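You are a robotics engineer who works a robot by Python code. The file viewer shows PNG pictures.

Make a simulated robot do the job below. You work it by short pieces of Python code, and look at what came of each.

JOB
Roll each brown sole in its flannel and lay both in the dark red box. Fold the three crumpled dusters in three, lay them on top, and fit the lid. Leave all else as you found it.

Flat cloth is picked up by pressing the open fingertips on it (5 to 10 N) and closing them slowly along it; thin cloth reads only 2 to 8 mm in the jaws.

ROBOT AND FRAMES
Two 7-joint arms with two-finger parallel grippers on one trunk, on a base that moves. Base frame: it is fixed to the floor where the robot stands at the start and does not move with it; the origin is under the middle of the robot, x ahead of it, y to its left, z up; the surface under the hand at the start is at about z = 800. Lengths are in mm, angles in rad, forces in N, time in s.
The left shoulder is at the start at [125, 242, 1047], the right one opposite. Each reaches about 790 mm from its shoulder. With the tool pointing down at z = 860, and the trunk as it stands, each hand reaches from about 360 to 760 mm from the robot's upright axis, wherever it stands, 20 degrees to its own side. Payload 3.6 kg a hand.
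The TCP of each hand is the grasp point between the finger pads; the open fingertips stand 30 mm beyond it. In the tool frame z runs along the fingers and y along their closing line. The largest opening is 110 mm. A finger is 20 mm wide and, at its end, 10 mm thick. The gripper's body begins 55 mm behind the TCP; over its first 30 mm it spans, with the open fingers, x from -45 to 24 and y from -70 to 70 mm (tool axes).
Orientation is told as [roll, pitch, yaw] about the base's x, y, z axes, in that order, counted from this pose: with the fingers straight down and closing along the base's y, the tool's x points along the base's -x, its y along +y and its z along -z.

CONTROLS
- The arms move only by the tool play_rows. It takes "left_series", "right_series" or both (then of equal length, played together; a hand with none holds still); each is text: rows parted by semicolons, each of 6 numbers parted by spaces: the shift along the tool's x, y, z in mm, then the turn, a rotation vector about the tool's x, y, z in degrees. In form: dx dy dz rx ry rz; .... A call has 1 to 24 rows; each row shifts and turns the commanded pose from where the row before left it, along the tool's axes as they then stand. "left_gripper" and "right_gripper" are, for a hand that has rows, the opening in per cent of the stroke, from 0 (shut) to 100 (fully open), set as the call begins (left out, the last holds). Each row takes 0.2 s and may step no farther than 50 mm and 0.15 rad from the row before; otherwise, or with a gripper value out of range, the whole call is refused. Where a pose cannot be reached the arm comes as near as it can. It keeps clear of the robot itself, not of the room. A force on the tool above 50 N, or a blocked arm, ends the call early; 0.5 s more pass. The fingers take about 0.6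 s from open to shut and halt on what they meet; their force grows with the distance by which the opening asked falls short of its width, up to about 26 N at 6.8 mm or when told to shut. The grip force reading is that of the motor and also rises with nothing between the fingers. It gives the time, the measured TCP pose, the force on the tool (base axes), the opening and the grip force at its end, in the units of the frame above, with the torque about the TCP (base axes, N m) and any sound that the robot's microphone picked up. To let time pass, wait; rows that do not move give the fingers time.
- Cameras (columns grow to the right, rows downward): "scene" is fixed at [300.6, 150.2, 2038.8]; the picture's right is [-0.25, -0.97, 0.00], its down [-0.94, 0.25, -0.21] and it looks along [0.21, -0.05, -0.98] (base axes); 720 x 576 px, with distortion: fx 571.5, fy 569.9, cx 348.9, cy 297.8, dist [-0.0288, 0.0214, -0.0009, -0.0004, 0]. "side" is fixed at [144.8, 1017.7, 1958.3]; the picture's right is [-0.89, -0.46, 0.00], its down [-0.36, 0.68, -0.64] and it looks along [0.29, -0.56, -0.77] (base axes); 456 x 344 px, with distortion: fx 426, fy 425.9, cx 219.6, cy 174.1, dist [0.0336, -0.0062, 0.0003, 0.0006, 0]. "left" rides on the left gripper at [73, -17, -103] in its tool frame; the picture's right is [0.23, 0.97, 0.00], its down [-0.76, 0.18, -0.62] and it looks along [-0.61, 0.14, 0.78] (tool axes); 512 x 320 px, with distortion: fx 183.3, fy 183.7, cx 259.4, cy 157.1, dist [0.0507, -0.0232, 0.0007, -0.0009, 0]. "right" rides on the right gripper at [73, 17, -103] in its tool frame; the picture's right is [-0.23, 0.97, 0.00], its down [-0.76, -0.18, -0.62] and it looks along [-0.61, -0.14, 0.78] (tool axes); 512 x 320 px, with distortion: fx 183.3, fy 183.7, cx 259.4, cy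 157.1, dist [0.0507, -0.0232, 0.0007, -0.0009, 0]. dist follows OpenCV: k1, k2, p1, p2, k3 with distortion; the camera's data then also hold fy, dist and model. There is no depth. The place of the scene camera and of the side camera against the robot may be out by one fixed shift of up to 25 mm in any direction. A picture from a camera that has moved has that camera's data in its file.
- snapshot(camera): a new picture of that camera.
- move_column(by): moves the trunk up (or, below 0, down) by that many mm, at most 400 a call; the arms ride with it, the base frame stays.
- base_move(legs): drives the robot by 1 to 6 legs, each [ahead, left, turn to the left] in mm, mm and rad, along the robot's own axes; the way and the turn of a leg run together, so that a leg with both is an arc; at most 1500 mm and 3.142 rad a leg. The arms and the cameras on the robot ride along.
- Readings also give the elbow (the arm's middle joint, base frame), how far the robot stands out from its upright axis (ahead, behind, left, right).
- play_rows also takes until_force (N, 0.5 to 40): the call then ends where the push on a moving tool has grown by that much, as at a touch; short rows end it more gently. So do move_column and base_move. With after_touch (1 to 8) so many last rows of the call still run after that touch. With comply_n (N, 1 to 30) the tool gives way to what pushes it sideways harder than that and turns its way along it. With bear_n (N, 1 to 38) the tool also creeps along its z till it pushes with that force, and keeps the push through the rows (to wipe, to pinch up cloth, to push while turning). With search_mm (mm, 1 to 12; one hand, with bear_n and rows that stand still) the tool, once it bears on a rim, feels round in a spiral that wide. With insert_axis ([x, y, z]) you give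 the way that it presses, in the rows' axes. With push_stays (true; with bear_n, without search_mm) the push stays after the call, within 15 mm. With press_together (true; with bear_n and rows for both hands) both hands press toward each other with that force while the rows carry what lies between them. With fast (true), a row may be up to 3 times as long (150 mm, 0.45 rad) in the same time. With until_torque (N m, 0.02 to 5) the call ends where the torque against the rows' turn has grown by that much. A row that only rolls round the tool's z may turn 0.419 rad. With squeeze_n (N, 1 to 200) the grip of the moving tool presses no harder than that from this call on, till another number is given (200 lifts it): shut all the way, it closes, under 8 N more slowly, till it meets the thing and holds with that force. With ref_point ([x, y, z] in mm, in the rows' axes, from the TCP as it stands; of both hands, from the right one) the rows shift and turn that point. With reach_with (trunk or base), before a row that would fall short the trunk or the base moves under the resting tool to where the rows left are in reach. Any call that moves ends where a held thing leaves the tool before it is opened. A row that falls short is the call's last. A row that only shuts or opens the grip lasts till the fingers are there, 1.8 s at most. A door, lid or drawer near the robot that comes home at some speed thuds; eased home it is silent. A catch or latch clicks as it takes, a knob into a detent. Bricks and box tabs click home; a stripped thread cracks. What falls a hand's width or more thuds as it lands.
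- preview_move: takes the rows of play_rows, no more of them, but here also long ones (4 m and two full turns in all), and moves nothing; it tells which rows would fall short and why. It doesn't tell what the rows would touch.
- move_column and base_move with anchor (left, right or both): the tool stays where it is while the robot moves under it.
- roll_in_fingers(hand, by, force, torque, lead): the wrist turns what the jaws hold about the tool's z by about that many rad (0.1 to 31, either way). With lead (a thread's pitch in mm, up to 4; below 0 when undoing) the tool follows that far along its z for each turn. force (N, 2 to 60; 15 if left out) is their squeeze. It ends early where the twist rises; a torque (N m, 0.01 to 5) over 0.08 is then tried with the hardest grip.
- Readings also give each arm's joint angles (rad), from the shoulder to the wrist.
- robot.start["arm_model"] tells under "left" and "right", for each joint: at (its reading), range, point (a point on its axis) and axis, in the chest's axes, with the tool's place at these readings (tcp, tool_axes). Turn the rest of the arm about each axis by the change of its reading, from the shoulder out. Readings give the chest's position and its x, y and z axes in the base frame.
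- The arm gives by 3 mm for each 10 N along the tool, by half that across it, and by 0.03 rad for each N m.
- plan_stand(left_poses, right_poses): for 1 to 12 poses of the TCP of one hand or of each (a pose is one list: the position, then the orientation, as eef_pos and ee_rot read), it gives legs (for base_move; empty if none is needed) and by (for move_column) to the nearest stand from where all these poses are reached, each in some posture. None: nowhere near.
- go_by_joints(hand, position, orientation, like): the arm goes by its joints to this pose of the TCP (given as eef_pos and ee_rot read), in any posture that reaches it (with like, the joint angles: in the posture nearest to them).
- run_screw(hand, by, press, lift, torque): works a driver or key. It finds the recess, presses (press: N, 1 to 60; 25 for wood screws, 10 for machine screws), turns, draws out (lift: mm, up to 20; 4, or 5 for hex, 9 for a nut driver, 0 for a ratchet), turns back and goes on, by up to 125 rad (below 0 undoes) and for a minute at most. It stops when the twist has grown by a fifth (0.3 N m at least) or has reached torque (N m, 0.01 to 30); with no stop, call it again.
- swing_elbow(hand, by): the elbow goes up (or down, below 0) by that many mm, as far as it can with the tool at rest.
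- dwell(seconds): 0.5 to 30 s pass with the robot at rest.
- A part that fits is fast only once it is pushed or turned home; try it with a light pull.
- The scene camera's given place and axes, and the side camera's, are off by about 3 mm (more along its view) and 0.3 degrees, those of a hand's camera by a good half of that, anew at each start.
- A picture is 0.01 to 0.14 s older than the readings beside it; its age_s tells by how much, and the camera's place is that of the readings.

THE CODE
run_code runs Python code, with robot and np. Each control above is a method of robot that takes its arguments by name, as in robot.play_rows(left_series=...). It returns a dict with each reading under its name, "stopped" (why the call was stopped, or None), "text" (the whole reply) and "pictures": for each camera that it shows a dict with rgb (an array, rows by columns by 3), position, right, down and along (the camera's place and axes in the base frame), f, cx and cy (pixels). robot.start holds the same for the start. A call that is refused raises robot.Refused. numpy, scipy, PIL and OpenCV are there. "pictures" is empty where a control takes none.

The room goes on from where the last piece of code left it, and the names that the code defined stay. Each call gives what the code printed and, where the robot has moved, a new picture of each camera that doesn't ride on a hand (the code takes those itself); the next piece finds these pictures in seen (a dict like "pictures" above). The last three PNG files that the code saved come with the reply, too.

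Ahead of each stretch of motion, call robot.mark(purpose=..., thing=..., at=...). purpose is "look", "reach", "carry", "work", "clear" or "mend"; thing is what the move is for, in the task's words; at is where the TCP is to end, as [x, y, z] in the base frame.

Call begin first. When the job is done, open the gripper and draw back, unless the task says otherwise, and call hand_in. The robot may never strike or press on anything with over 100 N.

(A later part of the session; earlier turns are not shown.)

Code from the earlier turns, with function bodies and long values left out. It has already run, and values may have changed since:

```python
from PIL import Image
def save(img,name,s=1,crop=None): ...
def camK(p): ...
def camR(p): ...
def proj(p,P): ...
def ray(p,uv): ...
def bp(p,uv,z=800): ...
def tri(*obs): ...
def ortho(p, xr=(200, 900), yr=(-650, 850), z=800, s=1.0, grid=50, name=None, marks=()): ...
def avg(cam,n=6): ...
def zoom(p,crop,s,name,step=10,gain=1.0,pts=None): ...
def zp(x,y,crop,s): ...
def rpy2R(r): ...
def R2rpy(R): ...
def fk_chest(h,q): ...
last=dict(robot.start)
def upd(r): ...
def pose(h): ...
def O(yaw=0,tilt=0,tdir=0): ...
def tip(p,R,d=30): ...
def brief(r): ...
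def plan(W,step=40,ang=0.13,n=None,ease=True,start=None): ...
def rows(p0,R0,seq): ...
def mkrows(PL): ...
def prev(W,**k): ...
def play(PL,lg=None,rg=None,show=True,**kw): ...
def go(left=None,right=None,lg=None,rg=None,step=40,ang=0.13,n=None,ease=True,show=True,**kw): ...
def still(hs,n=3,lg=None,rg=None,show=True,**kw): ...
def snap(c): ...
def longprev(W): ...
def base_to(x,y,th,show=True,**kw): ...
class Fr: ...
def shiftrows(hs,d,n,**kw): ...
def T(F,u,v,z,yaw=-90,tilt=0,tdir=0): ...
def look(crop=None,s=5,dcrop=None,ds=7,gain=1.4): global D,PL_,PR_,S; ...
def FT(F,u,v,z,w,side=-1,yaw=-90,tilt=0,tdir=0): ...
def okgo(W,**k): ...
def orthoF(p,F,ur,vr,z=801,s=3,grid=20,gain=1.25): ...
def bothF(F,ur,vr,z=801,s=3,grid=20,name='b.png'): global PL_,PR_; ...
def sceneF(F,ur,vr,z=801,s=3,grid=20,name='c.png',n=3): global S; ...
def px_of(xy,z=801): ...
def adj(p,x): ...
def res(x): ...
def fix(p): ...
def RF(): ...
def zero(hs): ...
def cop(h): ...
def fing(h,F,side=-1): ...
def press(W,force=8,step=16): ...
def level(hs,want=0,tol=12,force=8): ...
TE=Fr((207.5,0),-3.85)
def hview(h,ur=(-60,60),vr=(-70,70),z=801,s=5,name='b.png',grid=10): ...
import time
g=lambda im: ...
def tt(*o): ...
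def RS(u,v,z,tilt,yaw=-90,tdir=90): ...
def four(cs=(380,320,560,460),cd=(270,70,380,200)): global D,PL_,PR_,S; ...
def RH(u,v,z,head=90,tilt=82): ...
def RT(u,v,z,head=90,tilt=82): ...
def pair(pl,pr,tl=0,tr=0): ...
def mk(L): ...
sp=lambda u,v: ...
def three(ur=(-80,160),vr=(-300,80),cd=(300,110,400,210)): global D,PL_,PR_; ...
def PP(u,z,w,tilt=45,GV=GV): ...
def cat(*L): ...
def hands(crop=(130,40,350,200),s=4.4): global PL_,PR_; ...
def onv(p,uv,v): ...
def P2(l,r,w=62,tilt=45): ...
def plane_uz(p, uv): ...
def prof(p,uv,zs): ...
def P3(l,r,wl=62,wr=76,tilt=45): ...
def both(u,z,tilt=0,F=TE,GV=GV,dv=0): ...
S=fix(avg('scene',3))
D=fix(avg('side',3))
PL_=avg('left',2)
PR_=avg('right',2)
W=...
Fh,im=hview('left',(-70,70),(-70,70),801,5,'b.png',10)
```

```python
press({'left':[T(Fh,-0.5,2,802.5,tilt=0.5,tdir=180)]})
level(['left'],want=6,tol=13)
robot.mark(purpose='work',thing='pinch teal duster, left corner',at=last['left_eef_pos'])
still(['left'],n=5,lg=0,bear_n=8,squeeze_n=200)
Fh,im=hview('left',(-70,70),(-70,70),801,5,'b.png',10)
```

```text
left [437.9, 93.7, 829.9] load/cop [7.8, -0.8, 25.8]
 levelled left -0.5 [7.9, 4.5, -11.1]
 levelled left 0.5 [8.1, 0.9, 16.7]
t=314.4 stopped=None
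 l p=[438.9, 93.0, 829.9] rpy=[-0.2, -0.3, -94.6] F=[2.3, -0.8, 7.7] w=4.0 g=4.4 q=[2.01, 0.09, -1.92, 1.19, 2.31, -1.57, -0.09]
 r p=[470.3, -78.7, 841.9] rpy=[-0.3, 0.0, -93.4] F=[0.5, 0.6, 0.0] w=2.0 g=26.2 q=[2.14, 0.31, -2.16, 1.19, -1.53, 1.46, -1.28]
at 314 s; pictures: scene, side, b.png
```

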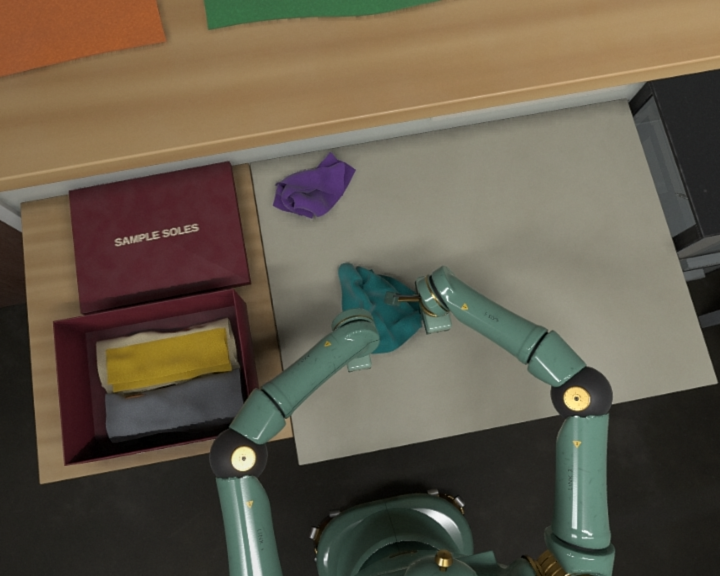

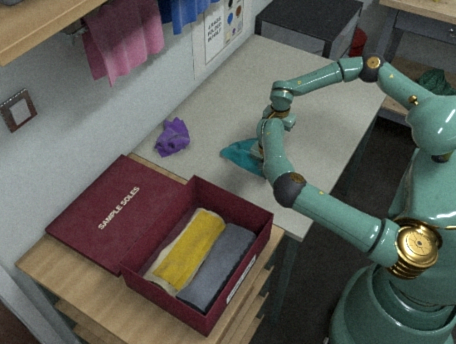

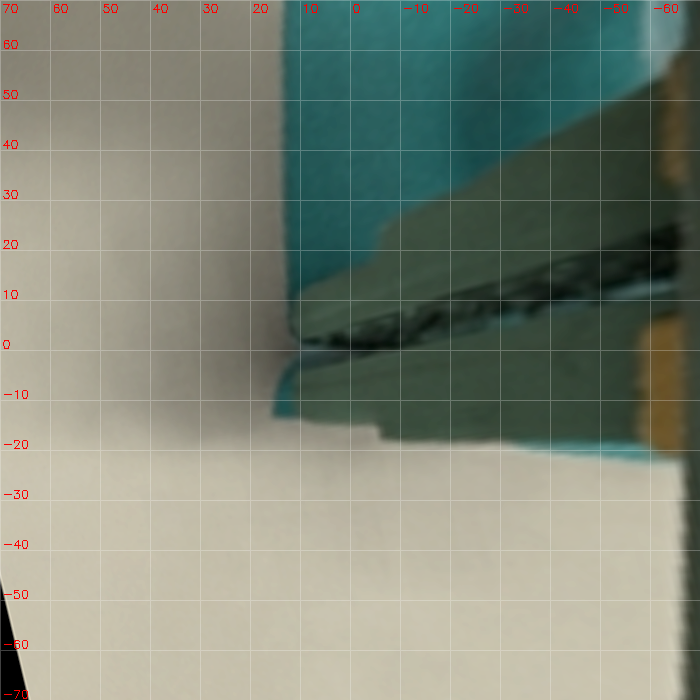

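```python
W={'left':[T(TE,235,125,840),T(TE,262,170,930,tilt=3),T(TE,270,192,1045,tilt=8)],
   'right':[T(TE,268,-55,845),T(TE,270,-30,930,tilt=3),T(TE,270,-16,1045,tilt=8)]}
robot.mark(purpose='carry',thing='teal duster, lift and spread',at=[float(v) for v in TE(160,192,1075)])
okgo(W,step=32)
b=TE(-490,88,0); base_to(b[0],b[1],np.radians(TE.deg))
time.sleep(2.5)
four((280,280,480,440),(210,100,340,220))
```

```text
10 rows: every row is in reach
t=317.0 stopped=None
 l p=[486.7, 172.5, 1070.5] rpy=[7.5, 0.2, -94.0] F=[0.1, -0.4, -0.2] w=2.0 g=25.6 q=[2.38, 0.19, -1.81, 0.97, 2.64, -2.03, -0.15]
 r p=[472.7, -33.2, 1074.2] rpy=[7.9, 0.0, -94.0] F=[0.4, 0.8, 0.7] w=2.0 g=26.5 q=[2.52, 0.17, -2.1, 1.0, -1.5, 1.84, -1.47]
t=318.6 stopped=None
 l p=[374.1, 174.7, 1071.6] rpy=[7.6, 0.2, -94.3] F=[0.3, -0.1, 0.1] w=2.0 g=25.8 q=[2.38, 0.19, -1.81, 0.97, 2.64, -2.03, -0.15]
 r p=[359.4, -31.3, 1075.0] rpy=[7.9, 0.0, -94.4] F=[0.2, 1.1, 0.4] w=2.0 g=25.9 q=[2.52, 0.17, -2.1, 1.0, -1.5, 1.84, -1.48]
 base [-277.0, 124.9, -0.07]
at 322 s; pictures: scene, side, a.png, b.png, c.png
```

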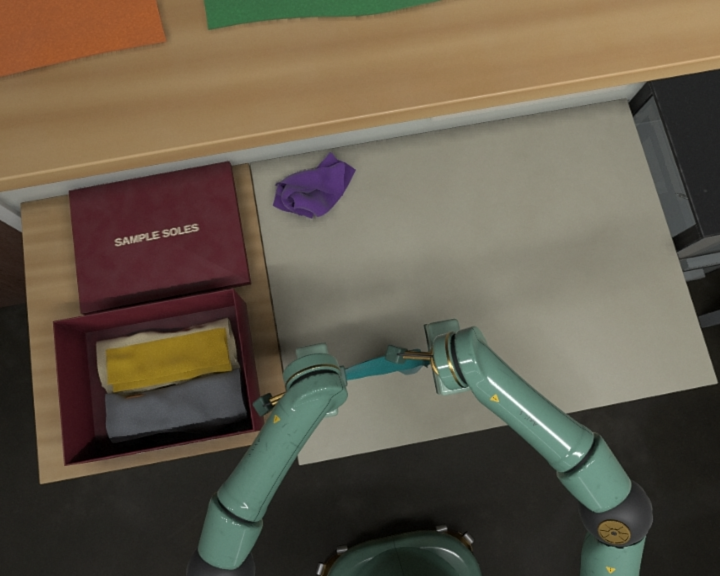

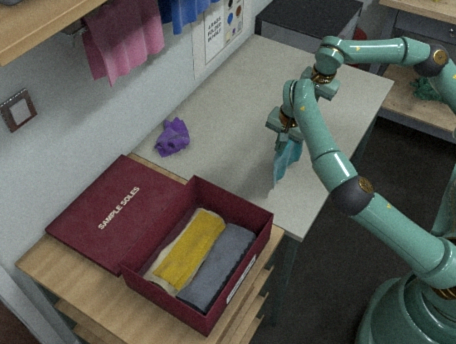

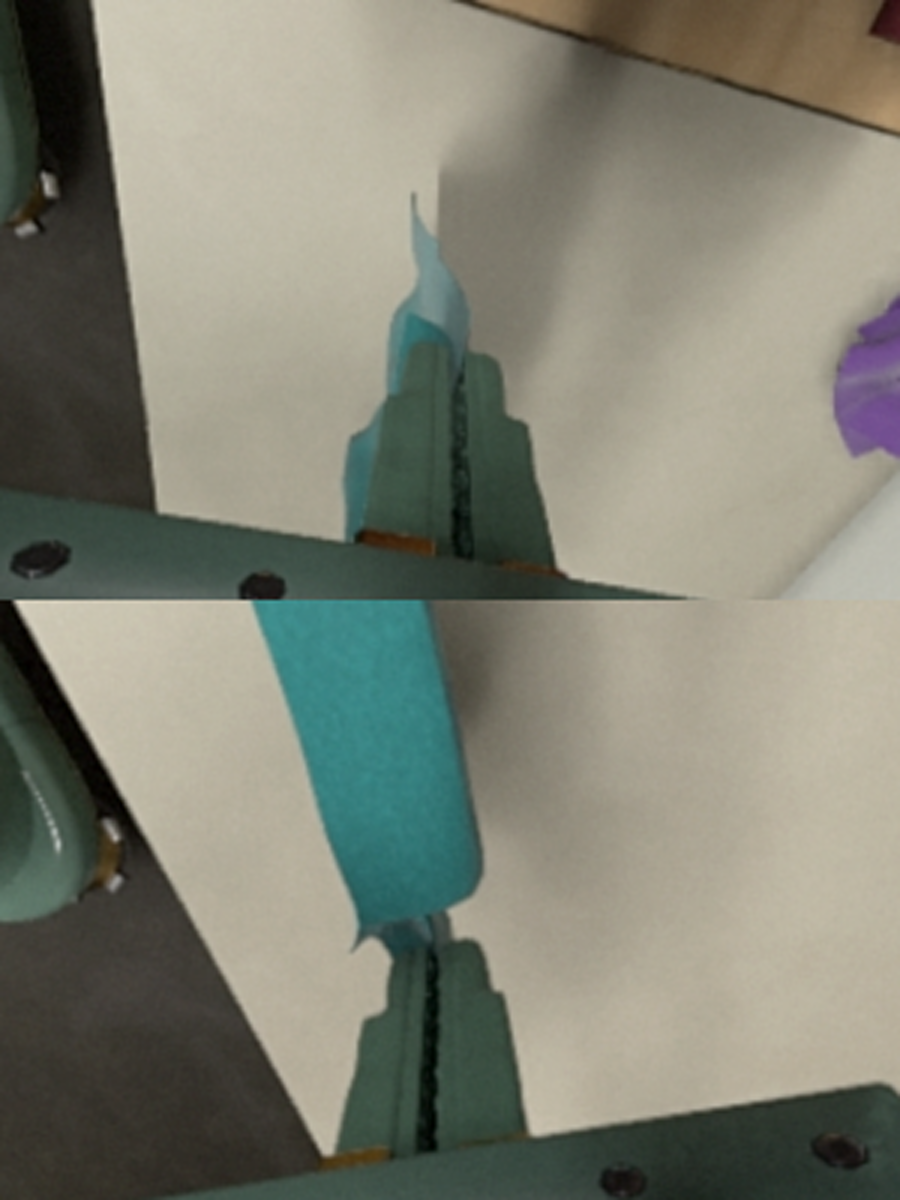

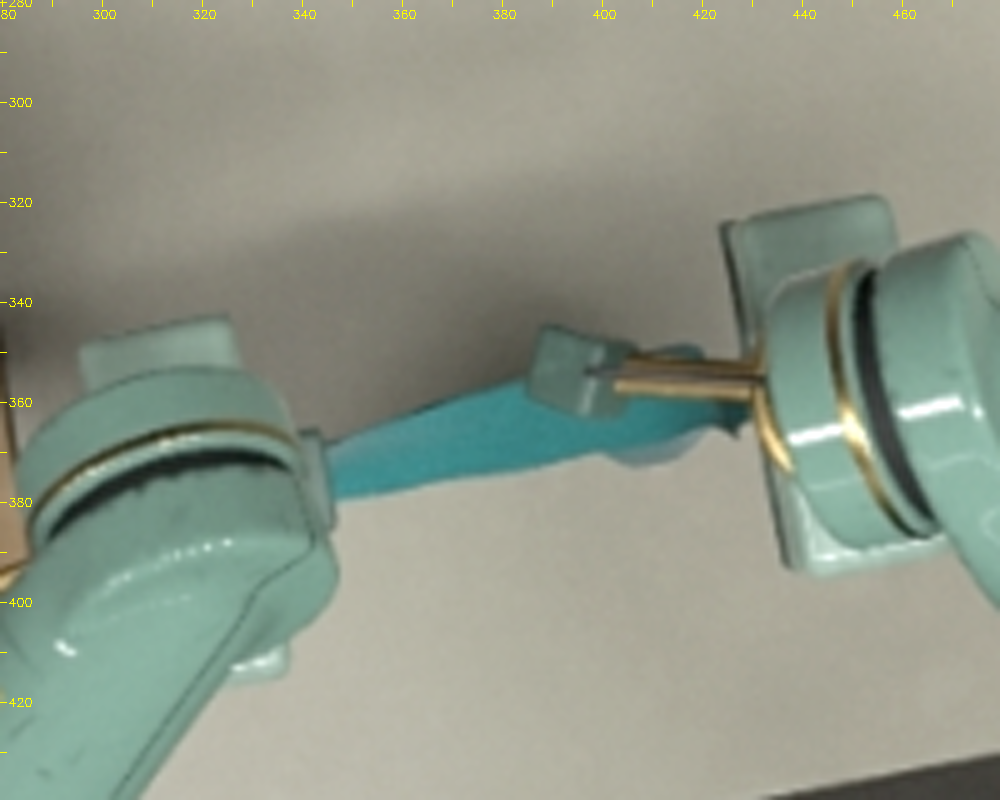

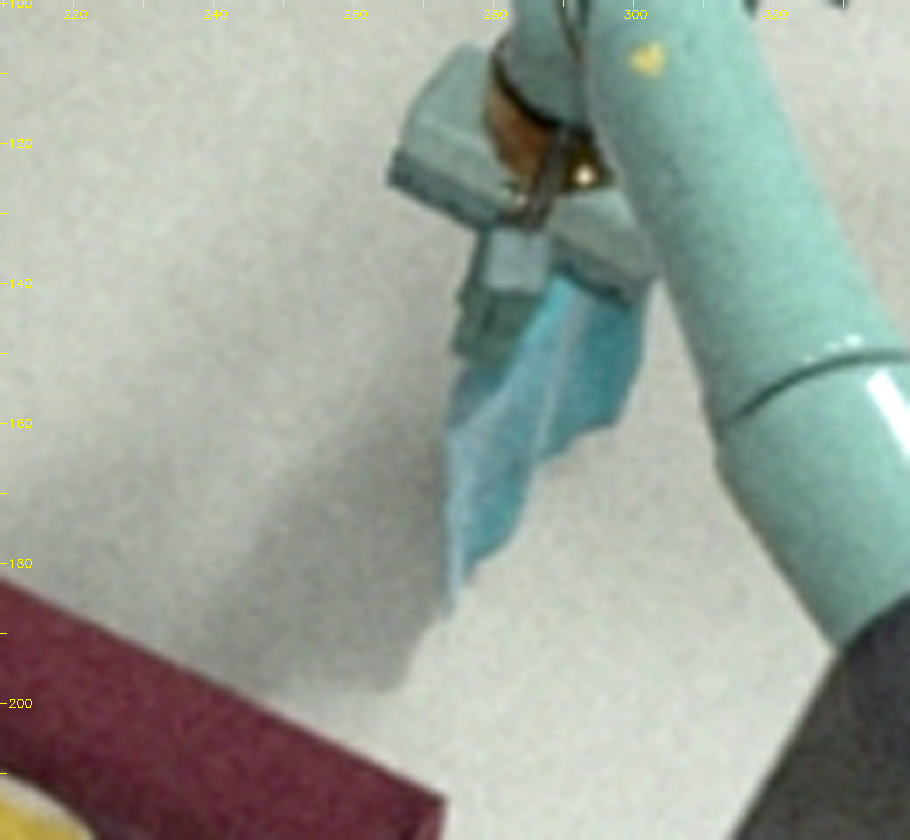

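```python
cl=(110,0); cd=(210,100); cs=(280,280)
print('BL',tt((PL_,zp(413,192,cl,3)),(D,zp(452,610,cd,7))))
print('A?',tt((PR_,zp(350,352,cl,3)),(S,zp(738,437,cs,5))))
print('kink',tt((PR_,zp(482,275,cl,3)),(S,zp(700,347,cs,5))))
PR_=avg('right',3); zoom(PR_,(210,70,290,140),12,'a.png',gain=1.4,step=5)
S=fix(avg('scene',4)); zoom(S,(380,335,445,385),14,'b.png',gain=1.5,step=5)
PL_=avg('left',3); zoom(PL_,(210,50,290,190),7,'c.png',gain=1.2,step=5)
for h in ('left','right'):
    p,R=pose(h); print(TE.inv(p+R[:,2]*30),last[h+'_ft_force'])
```

```text
BL (array([152.7, 194. , 880.4]), [7.7, 7.7])
A? (array([ 1.3640e+02, -2.0000e-01,  1.0529e+03]), [0.9, 0.9])
kink (array([ 171. ,    5.4, 1045.9]), [1.8, 1.8])
[ 158.5  185.5 1041.9] [0.3, -0.1, 0.1]
[ 157.8  -21.1 1045.3] [0.2, 1.1, 0.4]
at 323 s; pictures: a.png, b.png, c.png
```

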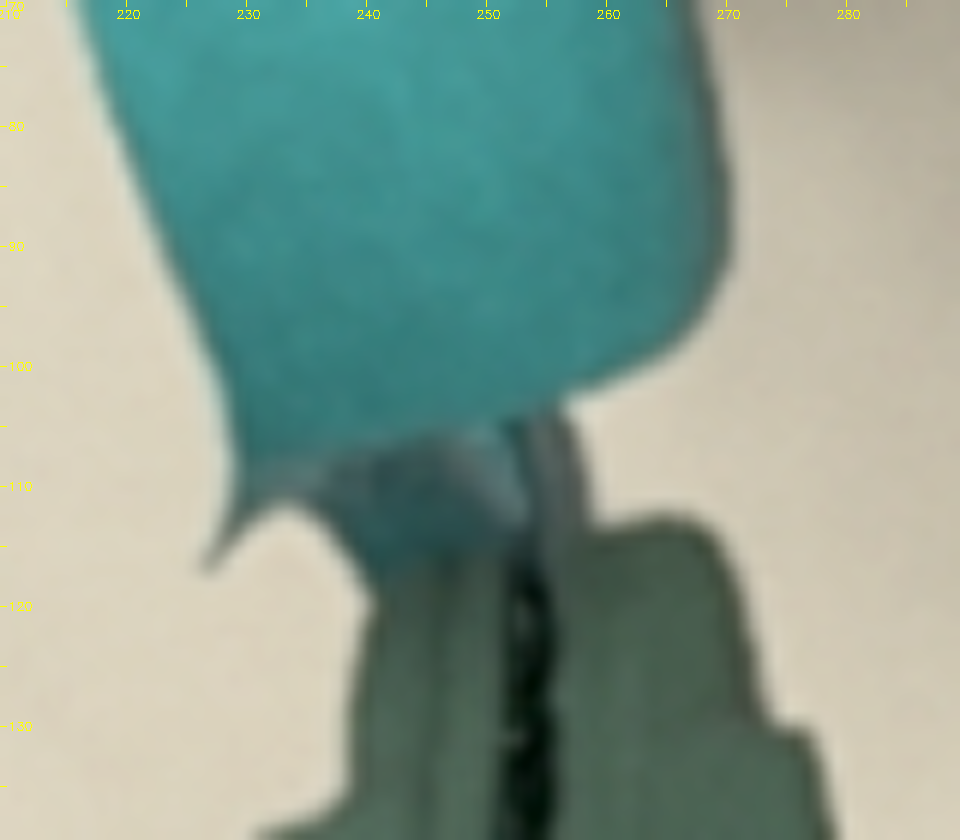

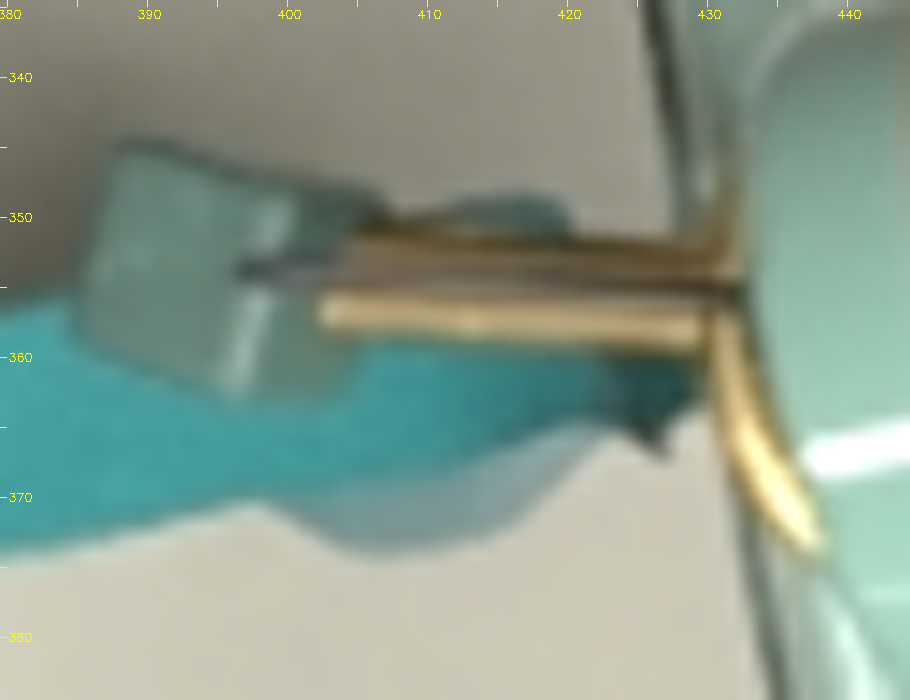

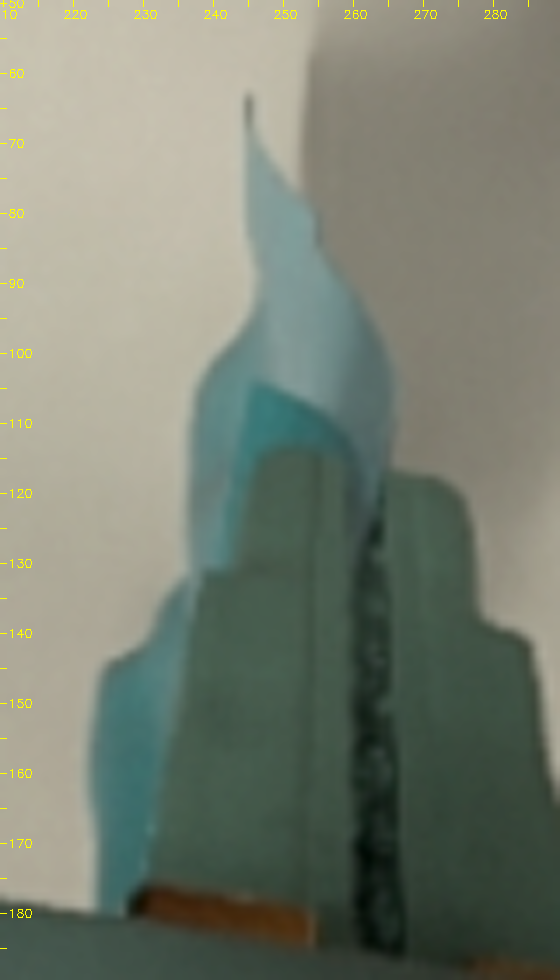

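```python
robot.mark(purpose='work',thing='stretch teal duster',at=[float(v) for v in TE(158,-41,1075)])
shiftrows(['right'],-TE.v*20,4,until_force=3)
time.sleep(1)
PR_=avg('right',2); zoom(PR_,(190,0,300,140),7,'a.png',gain=1.4,step=5)
D=fix(avg('side',4)); zoom(D,(250,120,330,210),10,'c.png',gain=1.3)
PL_=avg('left',3); zoom(PL_,(210,50,290,190),7,'b.png',gain=1.2,step=5)
```

```text
t=323.7 stopped=None
 l p=[375.4, 174.6, 1071.0] rpy=[7.5, 0.2, -94.3] F=[0.5, -0.3, -0.1] w=2.0 g=26.0 q=[2.38, 0.19, -1.81, 0.97, 2.64, -2.03, -0.15]
 r p=[359.7, -51.4, 1074.8] rpy=[7.9, 0.0, -94.4] F=[0.2, 1.0, 0.4] w=2.0 g=25.9 q=[2.52, 0.22, -2.11, 1.03, -1.51, 1.84, -1.49]
at 324 s; pictures: scene, side, a.png, c.png, b.png
```

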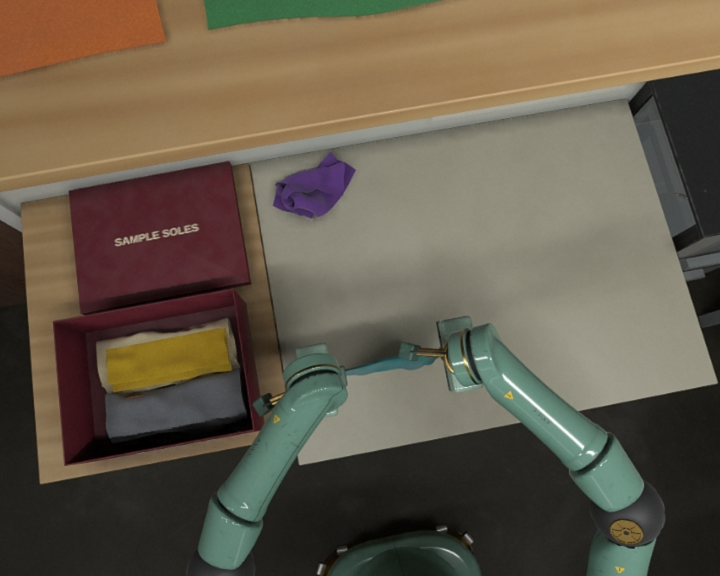

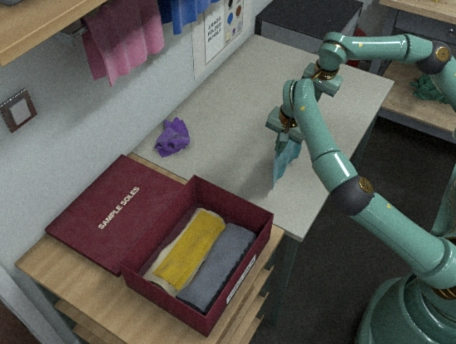

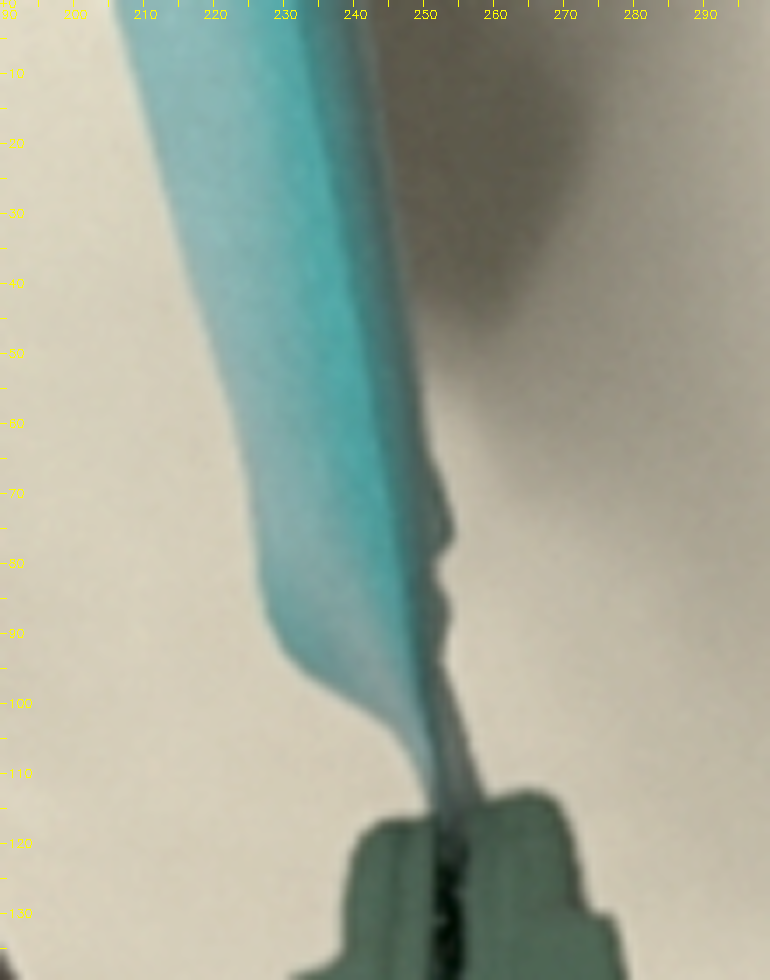

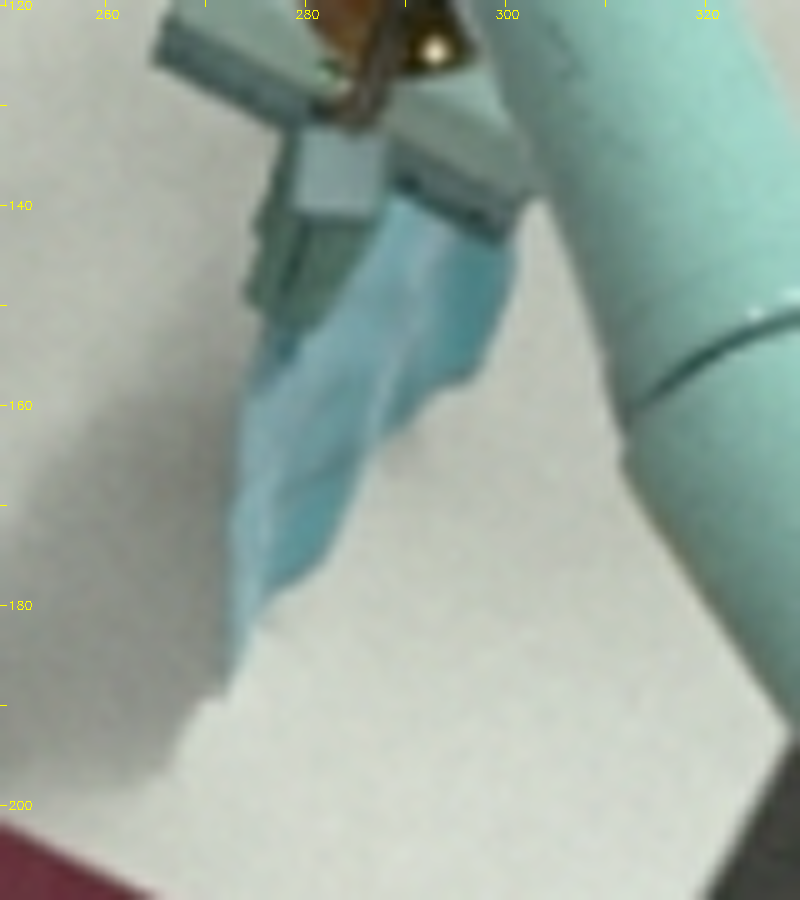

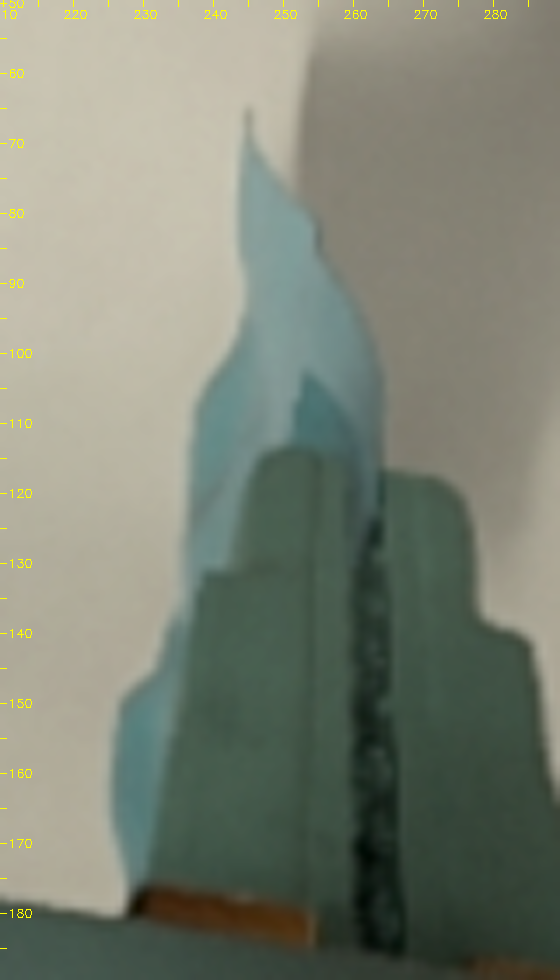

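```python
GV={'left':185.5,'right':-39}
W=cat(both(128,1005,6),both(72,955,3),both(10,925,0),both(-48,913,0))
robot.mark(purpose='work',thing='lay first third of teal duster',at=[float(v) for v in W['left'][-1][0]])
okgo(W,step=22)
def three(ur=(-100,160),vr=(-110,270),cd=(250,130,350,230)):
    global PL_,PR_,D
    sceneF(TE,ur,vr,801,2.6,20,'b.png',n=2)
    PL_=snap('left'); PR_=snap('right'); D=fix(avg('side',2))
    save(np.vstack([g(PL_['rgb'][:200,130:430]),g(PR_['rgb'][:200,130:430])]),'a.png',3)
    zoom(D,cd,8,'c.png',gain=1.3)
three()
```

```text
21 rows: left hand would fall short: row 8, 9 (row 8: joint 2 at its end (1 is at the shoulder); short by 22.0 mm and 0.0 rad; another posture of the arm reaches the last pose; with reach_with the robot looks for a place from which the rows are in reach)
Traceback (most recent call last):
  File "code127", line 4, in <module>
    okgo(W,step=22)
    ~~~~^^^^^^^^^^^
  File "code26", line 7, in okgo
    if 'every row' not in r['text']: raise RuntimeError('not in reach')
                                     ^^^^^^^^^^^^^^^^^^^^^^^^^^^^^^^^^^
RuntimeError: not in reach
at 324 s; pictures: scene, side
```

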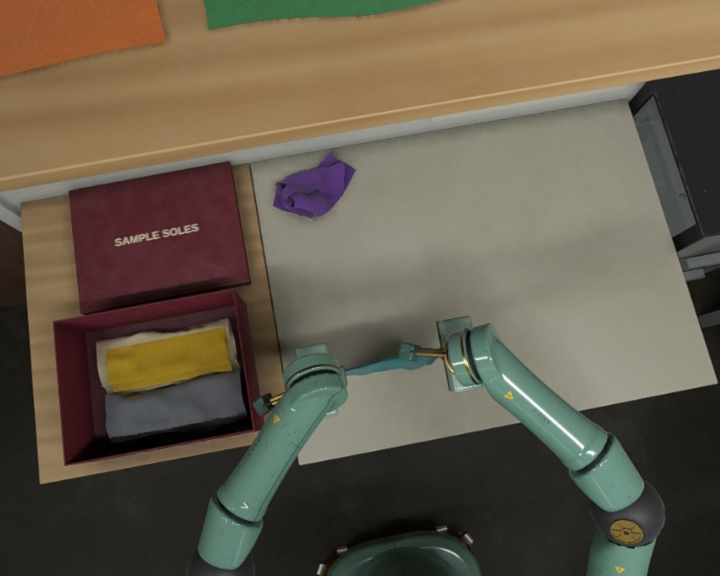

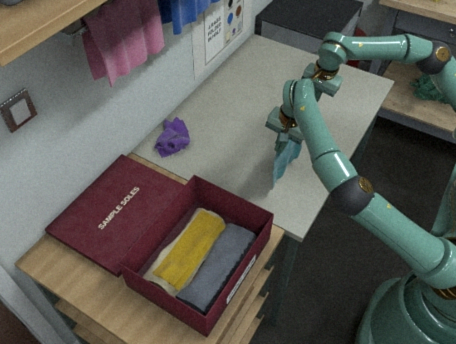

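```python
def both(u,z,tilt=0,F=None,G=None):
    F=F or TE; G=G or GV
    return {h:T(F,u,G[h],z,tilt=abs(tilt),tdir=0 if tilt>=0 else 180) for h in G}
def three(ur=(-100,160),vr=(-110,270),cd=(250,130,350,230)):
    global PL_,PR_,D
    sceneF(TE,ur,vr,801,2.6,20,'b.png',n=2)
    PL_=snap('left'); PR_=snap('right'); D=fix(avg('side',2))
    save(np.vstack([g(PL_['rgb'][:200,130:430]),g(PR_['rgb'][:200,130:430])]),'a.png',3)
    zoom(D,cd,8,'c.png',gain=1.3)
W=cat(both(128,1005,6),both(72,955,3),both(10,925,0),both(-48,913,0))
print([TE.inv(W[h][-1][0]) for h in W])
robot.mark(purpose='work',thing='lay first third of teal duster',at=[float(v) for v in W['left'][-1][0]])
okgo(W,step=22)
three()
```

```text
[array([-48. , 185.5, 943. ]), array([-48., -39., 943.])]
13 rows: every row is in reach
t=327.0 stopped=None
 l p=[172.5, 188.6, 943.3] rpy=[-0.1, -0.2, -94.0] F=[0.4, -0.5, 0.5] w=2.0 g=26.3 q=[2.39, 0.53, -1.87, 2.06, 2.45, -1.61, 0.33]
 r p=[156.9, -35.6, 943.2] rpy=[0.1, -0.1, -93.7] F=[0.3, 1.0, 0.4] w=2.0 g=26.0 q=[2.52, 0.58, -2.03, 2.1, -1.56, 1.5, -0.68]
at 327 s; pictures: scene, side, b.png, a.png, c.png
```

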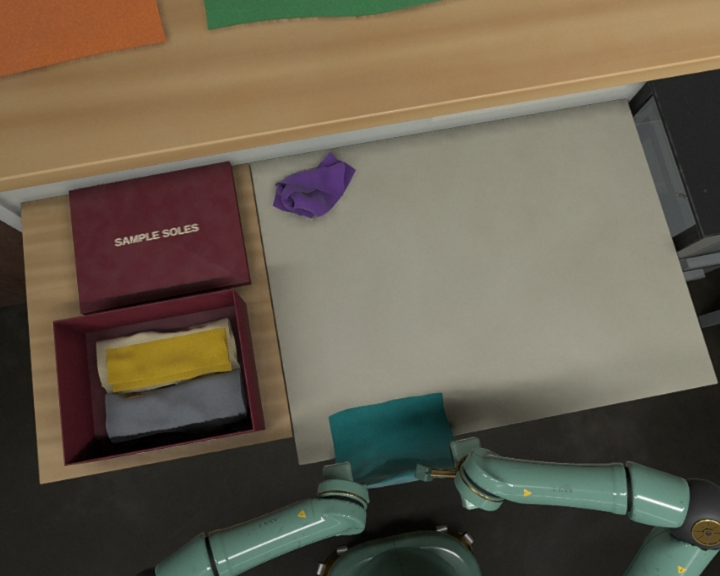

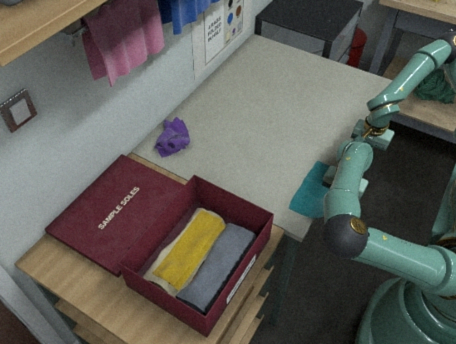

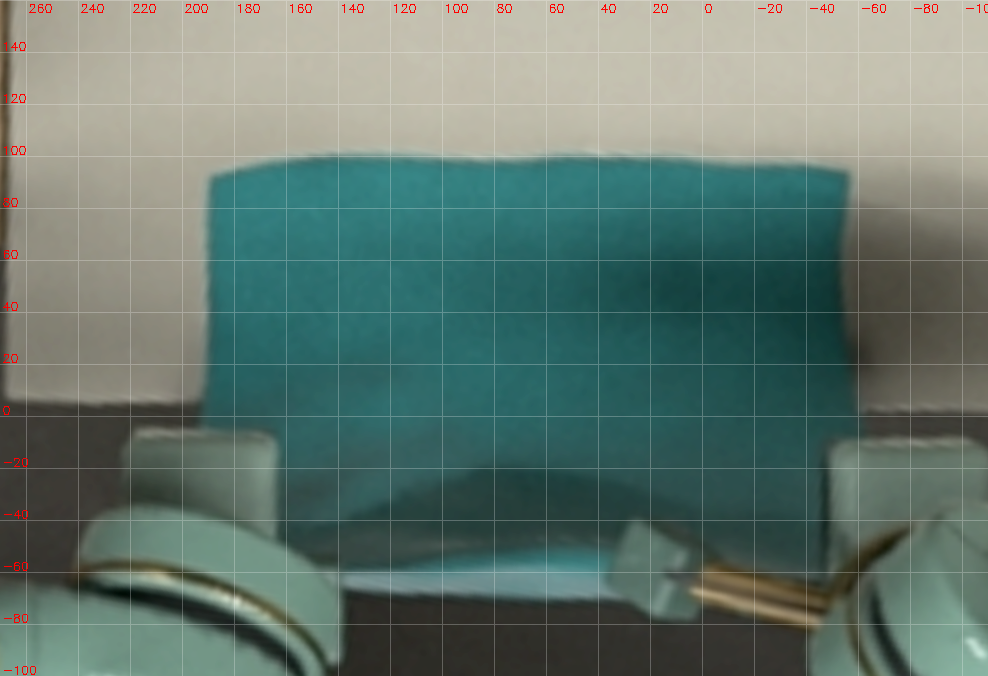

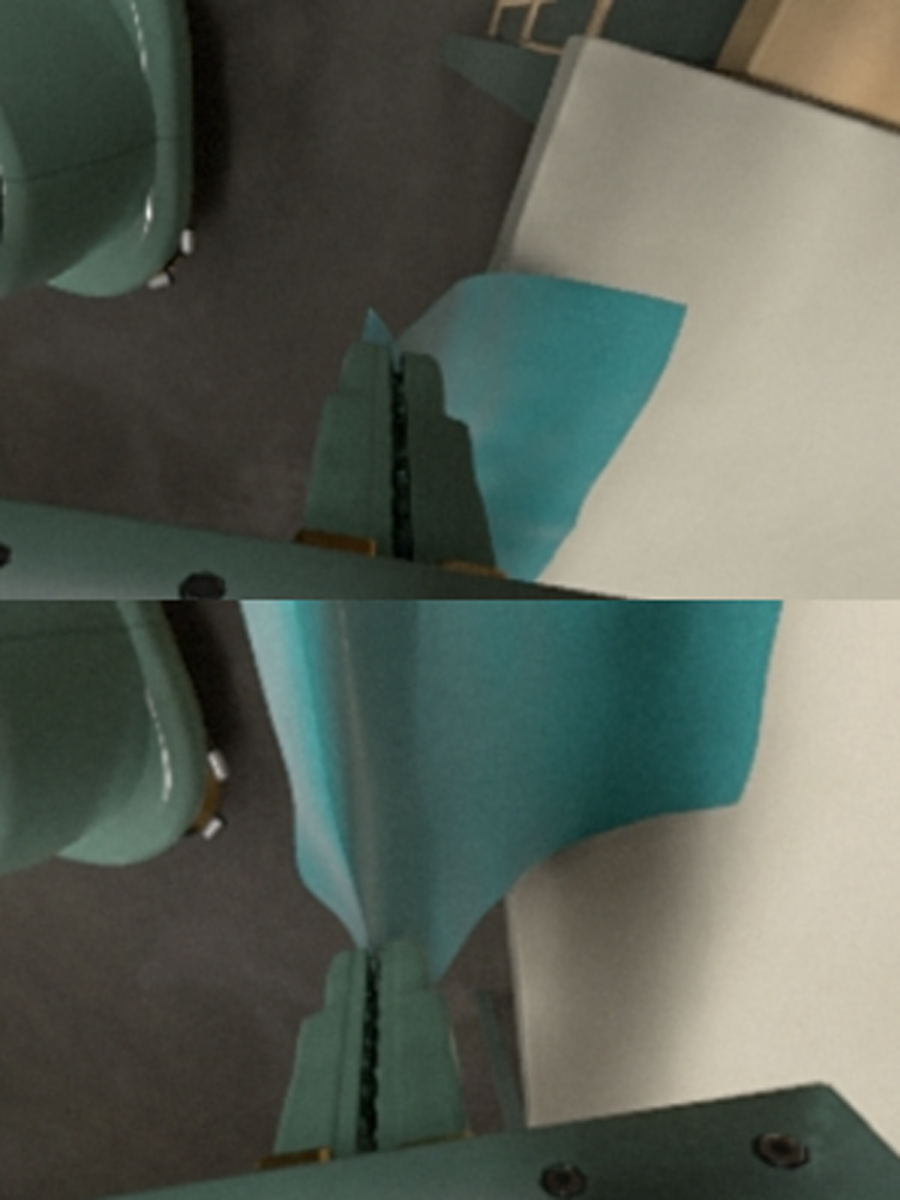

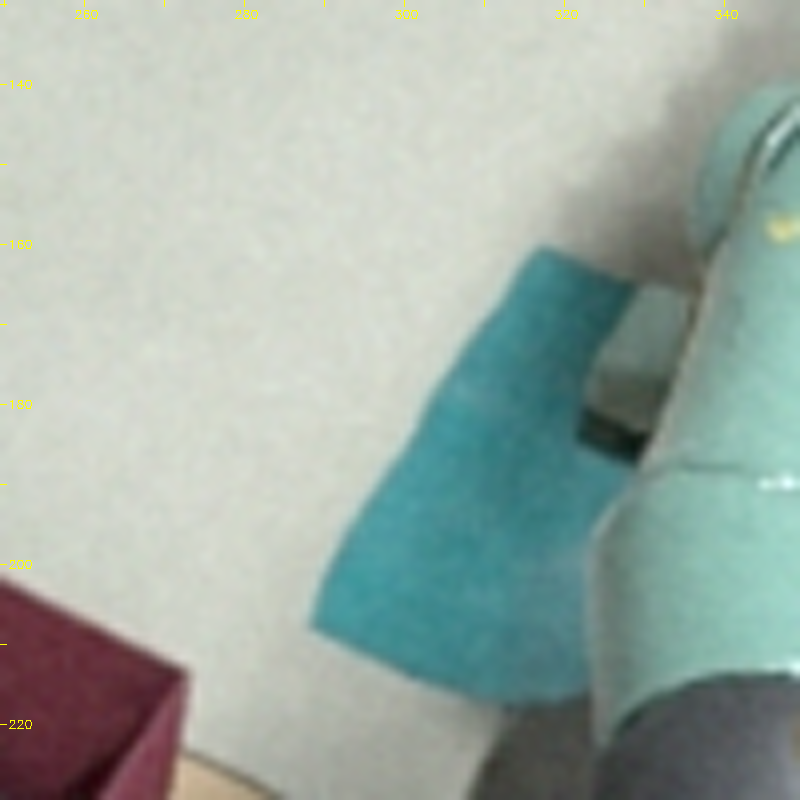

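```python
okgo(both(-77,913),step=15,show=False)
sceneF(TE,(-40,120),(-110,270),801,2.6,20,'b.png',n=2)
im=np.array(Image.open('b.png')).astype(int); m=(im[...,2]-im[...,0]>25)
print([round(120-np.argmax(m[20:,int((270-v)*2.6)])/2.6-20/2.6,1) for v in (175,130,70,10,-40)])
```

```text
Traceback (most recent call last):
  File "code129", line 1, in <module>
    okgo(both(-77,913),step=15,show=False)
    ~~~~^^^^^^^^^^^^^^^^^^^^^^^^^^^^^^^^^^
  File "code26", line 6, in okgo
    r=prev(W,**pk)
  File "code7", line 49, in prev
    PL=plan(W,**k); n=len(next(iter(PL.values())))
  File "code7", line 28, in plan
    w=[start[h] if start else pose(h)]+list(W[h]); P[h]=np.array([a for a,b in w],float); Q[h]=Rot.from_matrix(np.array([b for a,b in w]))
                                                                        ^^^
ValueError: too many values to unpack (expected 2)
at 327 s; pictures: none, as the robot has not moved
```

```python
okgo(cat(both(-77,913)),step=15,show=False)
sceneF(TE,(-40,120),(-110,270),801,2.6,20,'b.png',n=2)
im=np.array(Image.open('b.png')).astype(int); m=(im[...,2]-im[...,0]>25)
print([round(120-np.argmax(m[20:,int((270-v)*2.6)])/2.6-20/2.6,1) for v in (175,130,70,10,-40)])
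```

```text
3 rows: every row is in reach
[np.float64(67.3), np.float64(71.2), np.float64(69.2), np.float64(69.2), np.float64(66.5)]
at 328 s; pictures: scene, side, b.png
```

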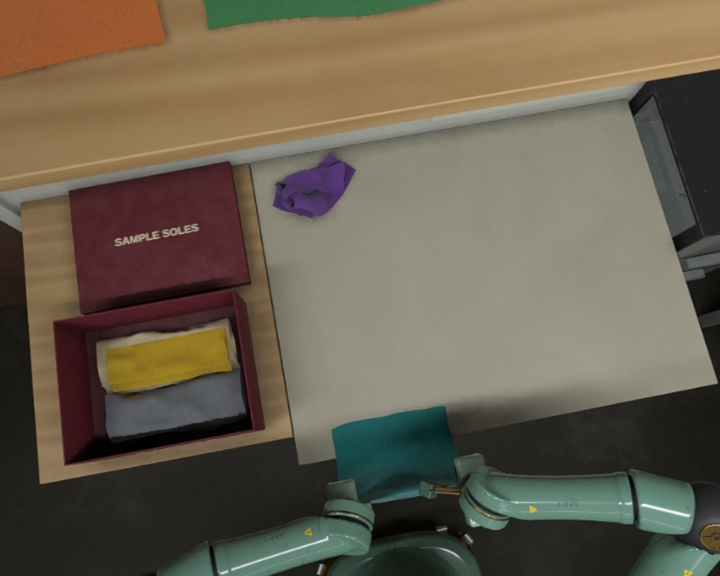

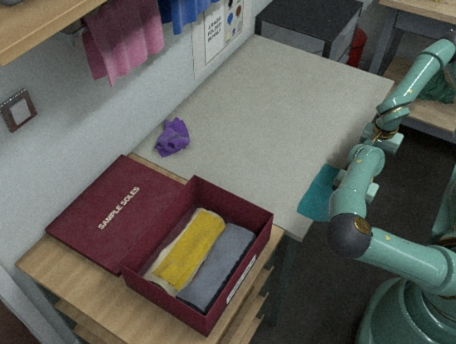

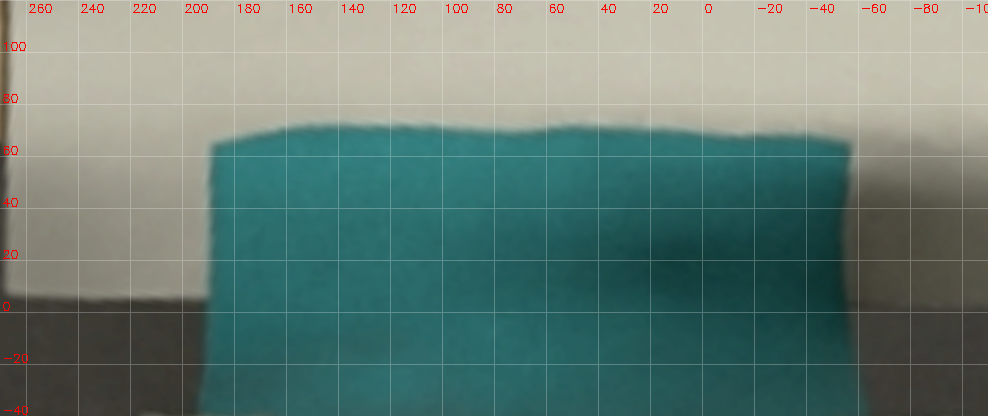

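```python
W=cat(both(-35,919),both(0,918),both(33,888),both(64,856))
robot.mark(purpose='work',thing='fold teal duster in three',at=[float(v) for v in W['left'][-1][0]])
okgo(W,step=18)
three()
```

```text
11 rows: every row is in reach
t=331.1 stopped=None
 l p=[283.5, 181.5, 886.5] rpy=[0.4, -0.3, -93.5] F=[0.3, -0.3, 0.0] w=2.0 g=25.8 q=[2.15, 0.43, -1.88, 1.64, 2.31, -1.64, 0.08]
 r p=[268.2, -43.5, 885.7] rpy=[0.1, 0.1, -93.6] F=[0.0, 0.6, 0.5] w=2.0 g=25.9 q=[2.31, 0.45, -2.09, 1.68, -1.61, 1.46, -0.94]
at 331 s; pictures: scene, side, b.png, a.png, c.png
```

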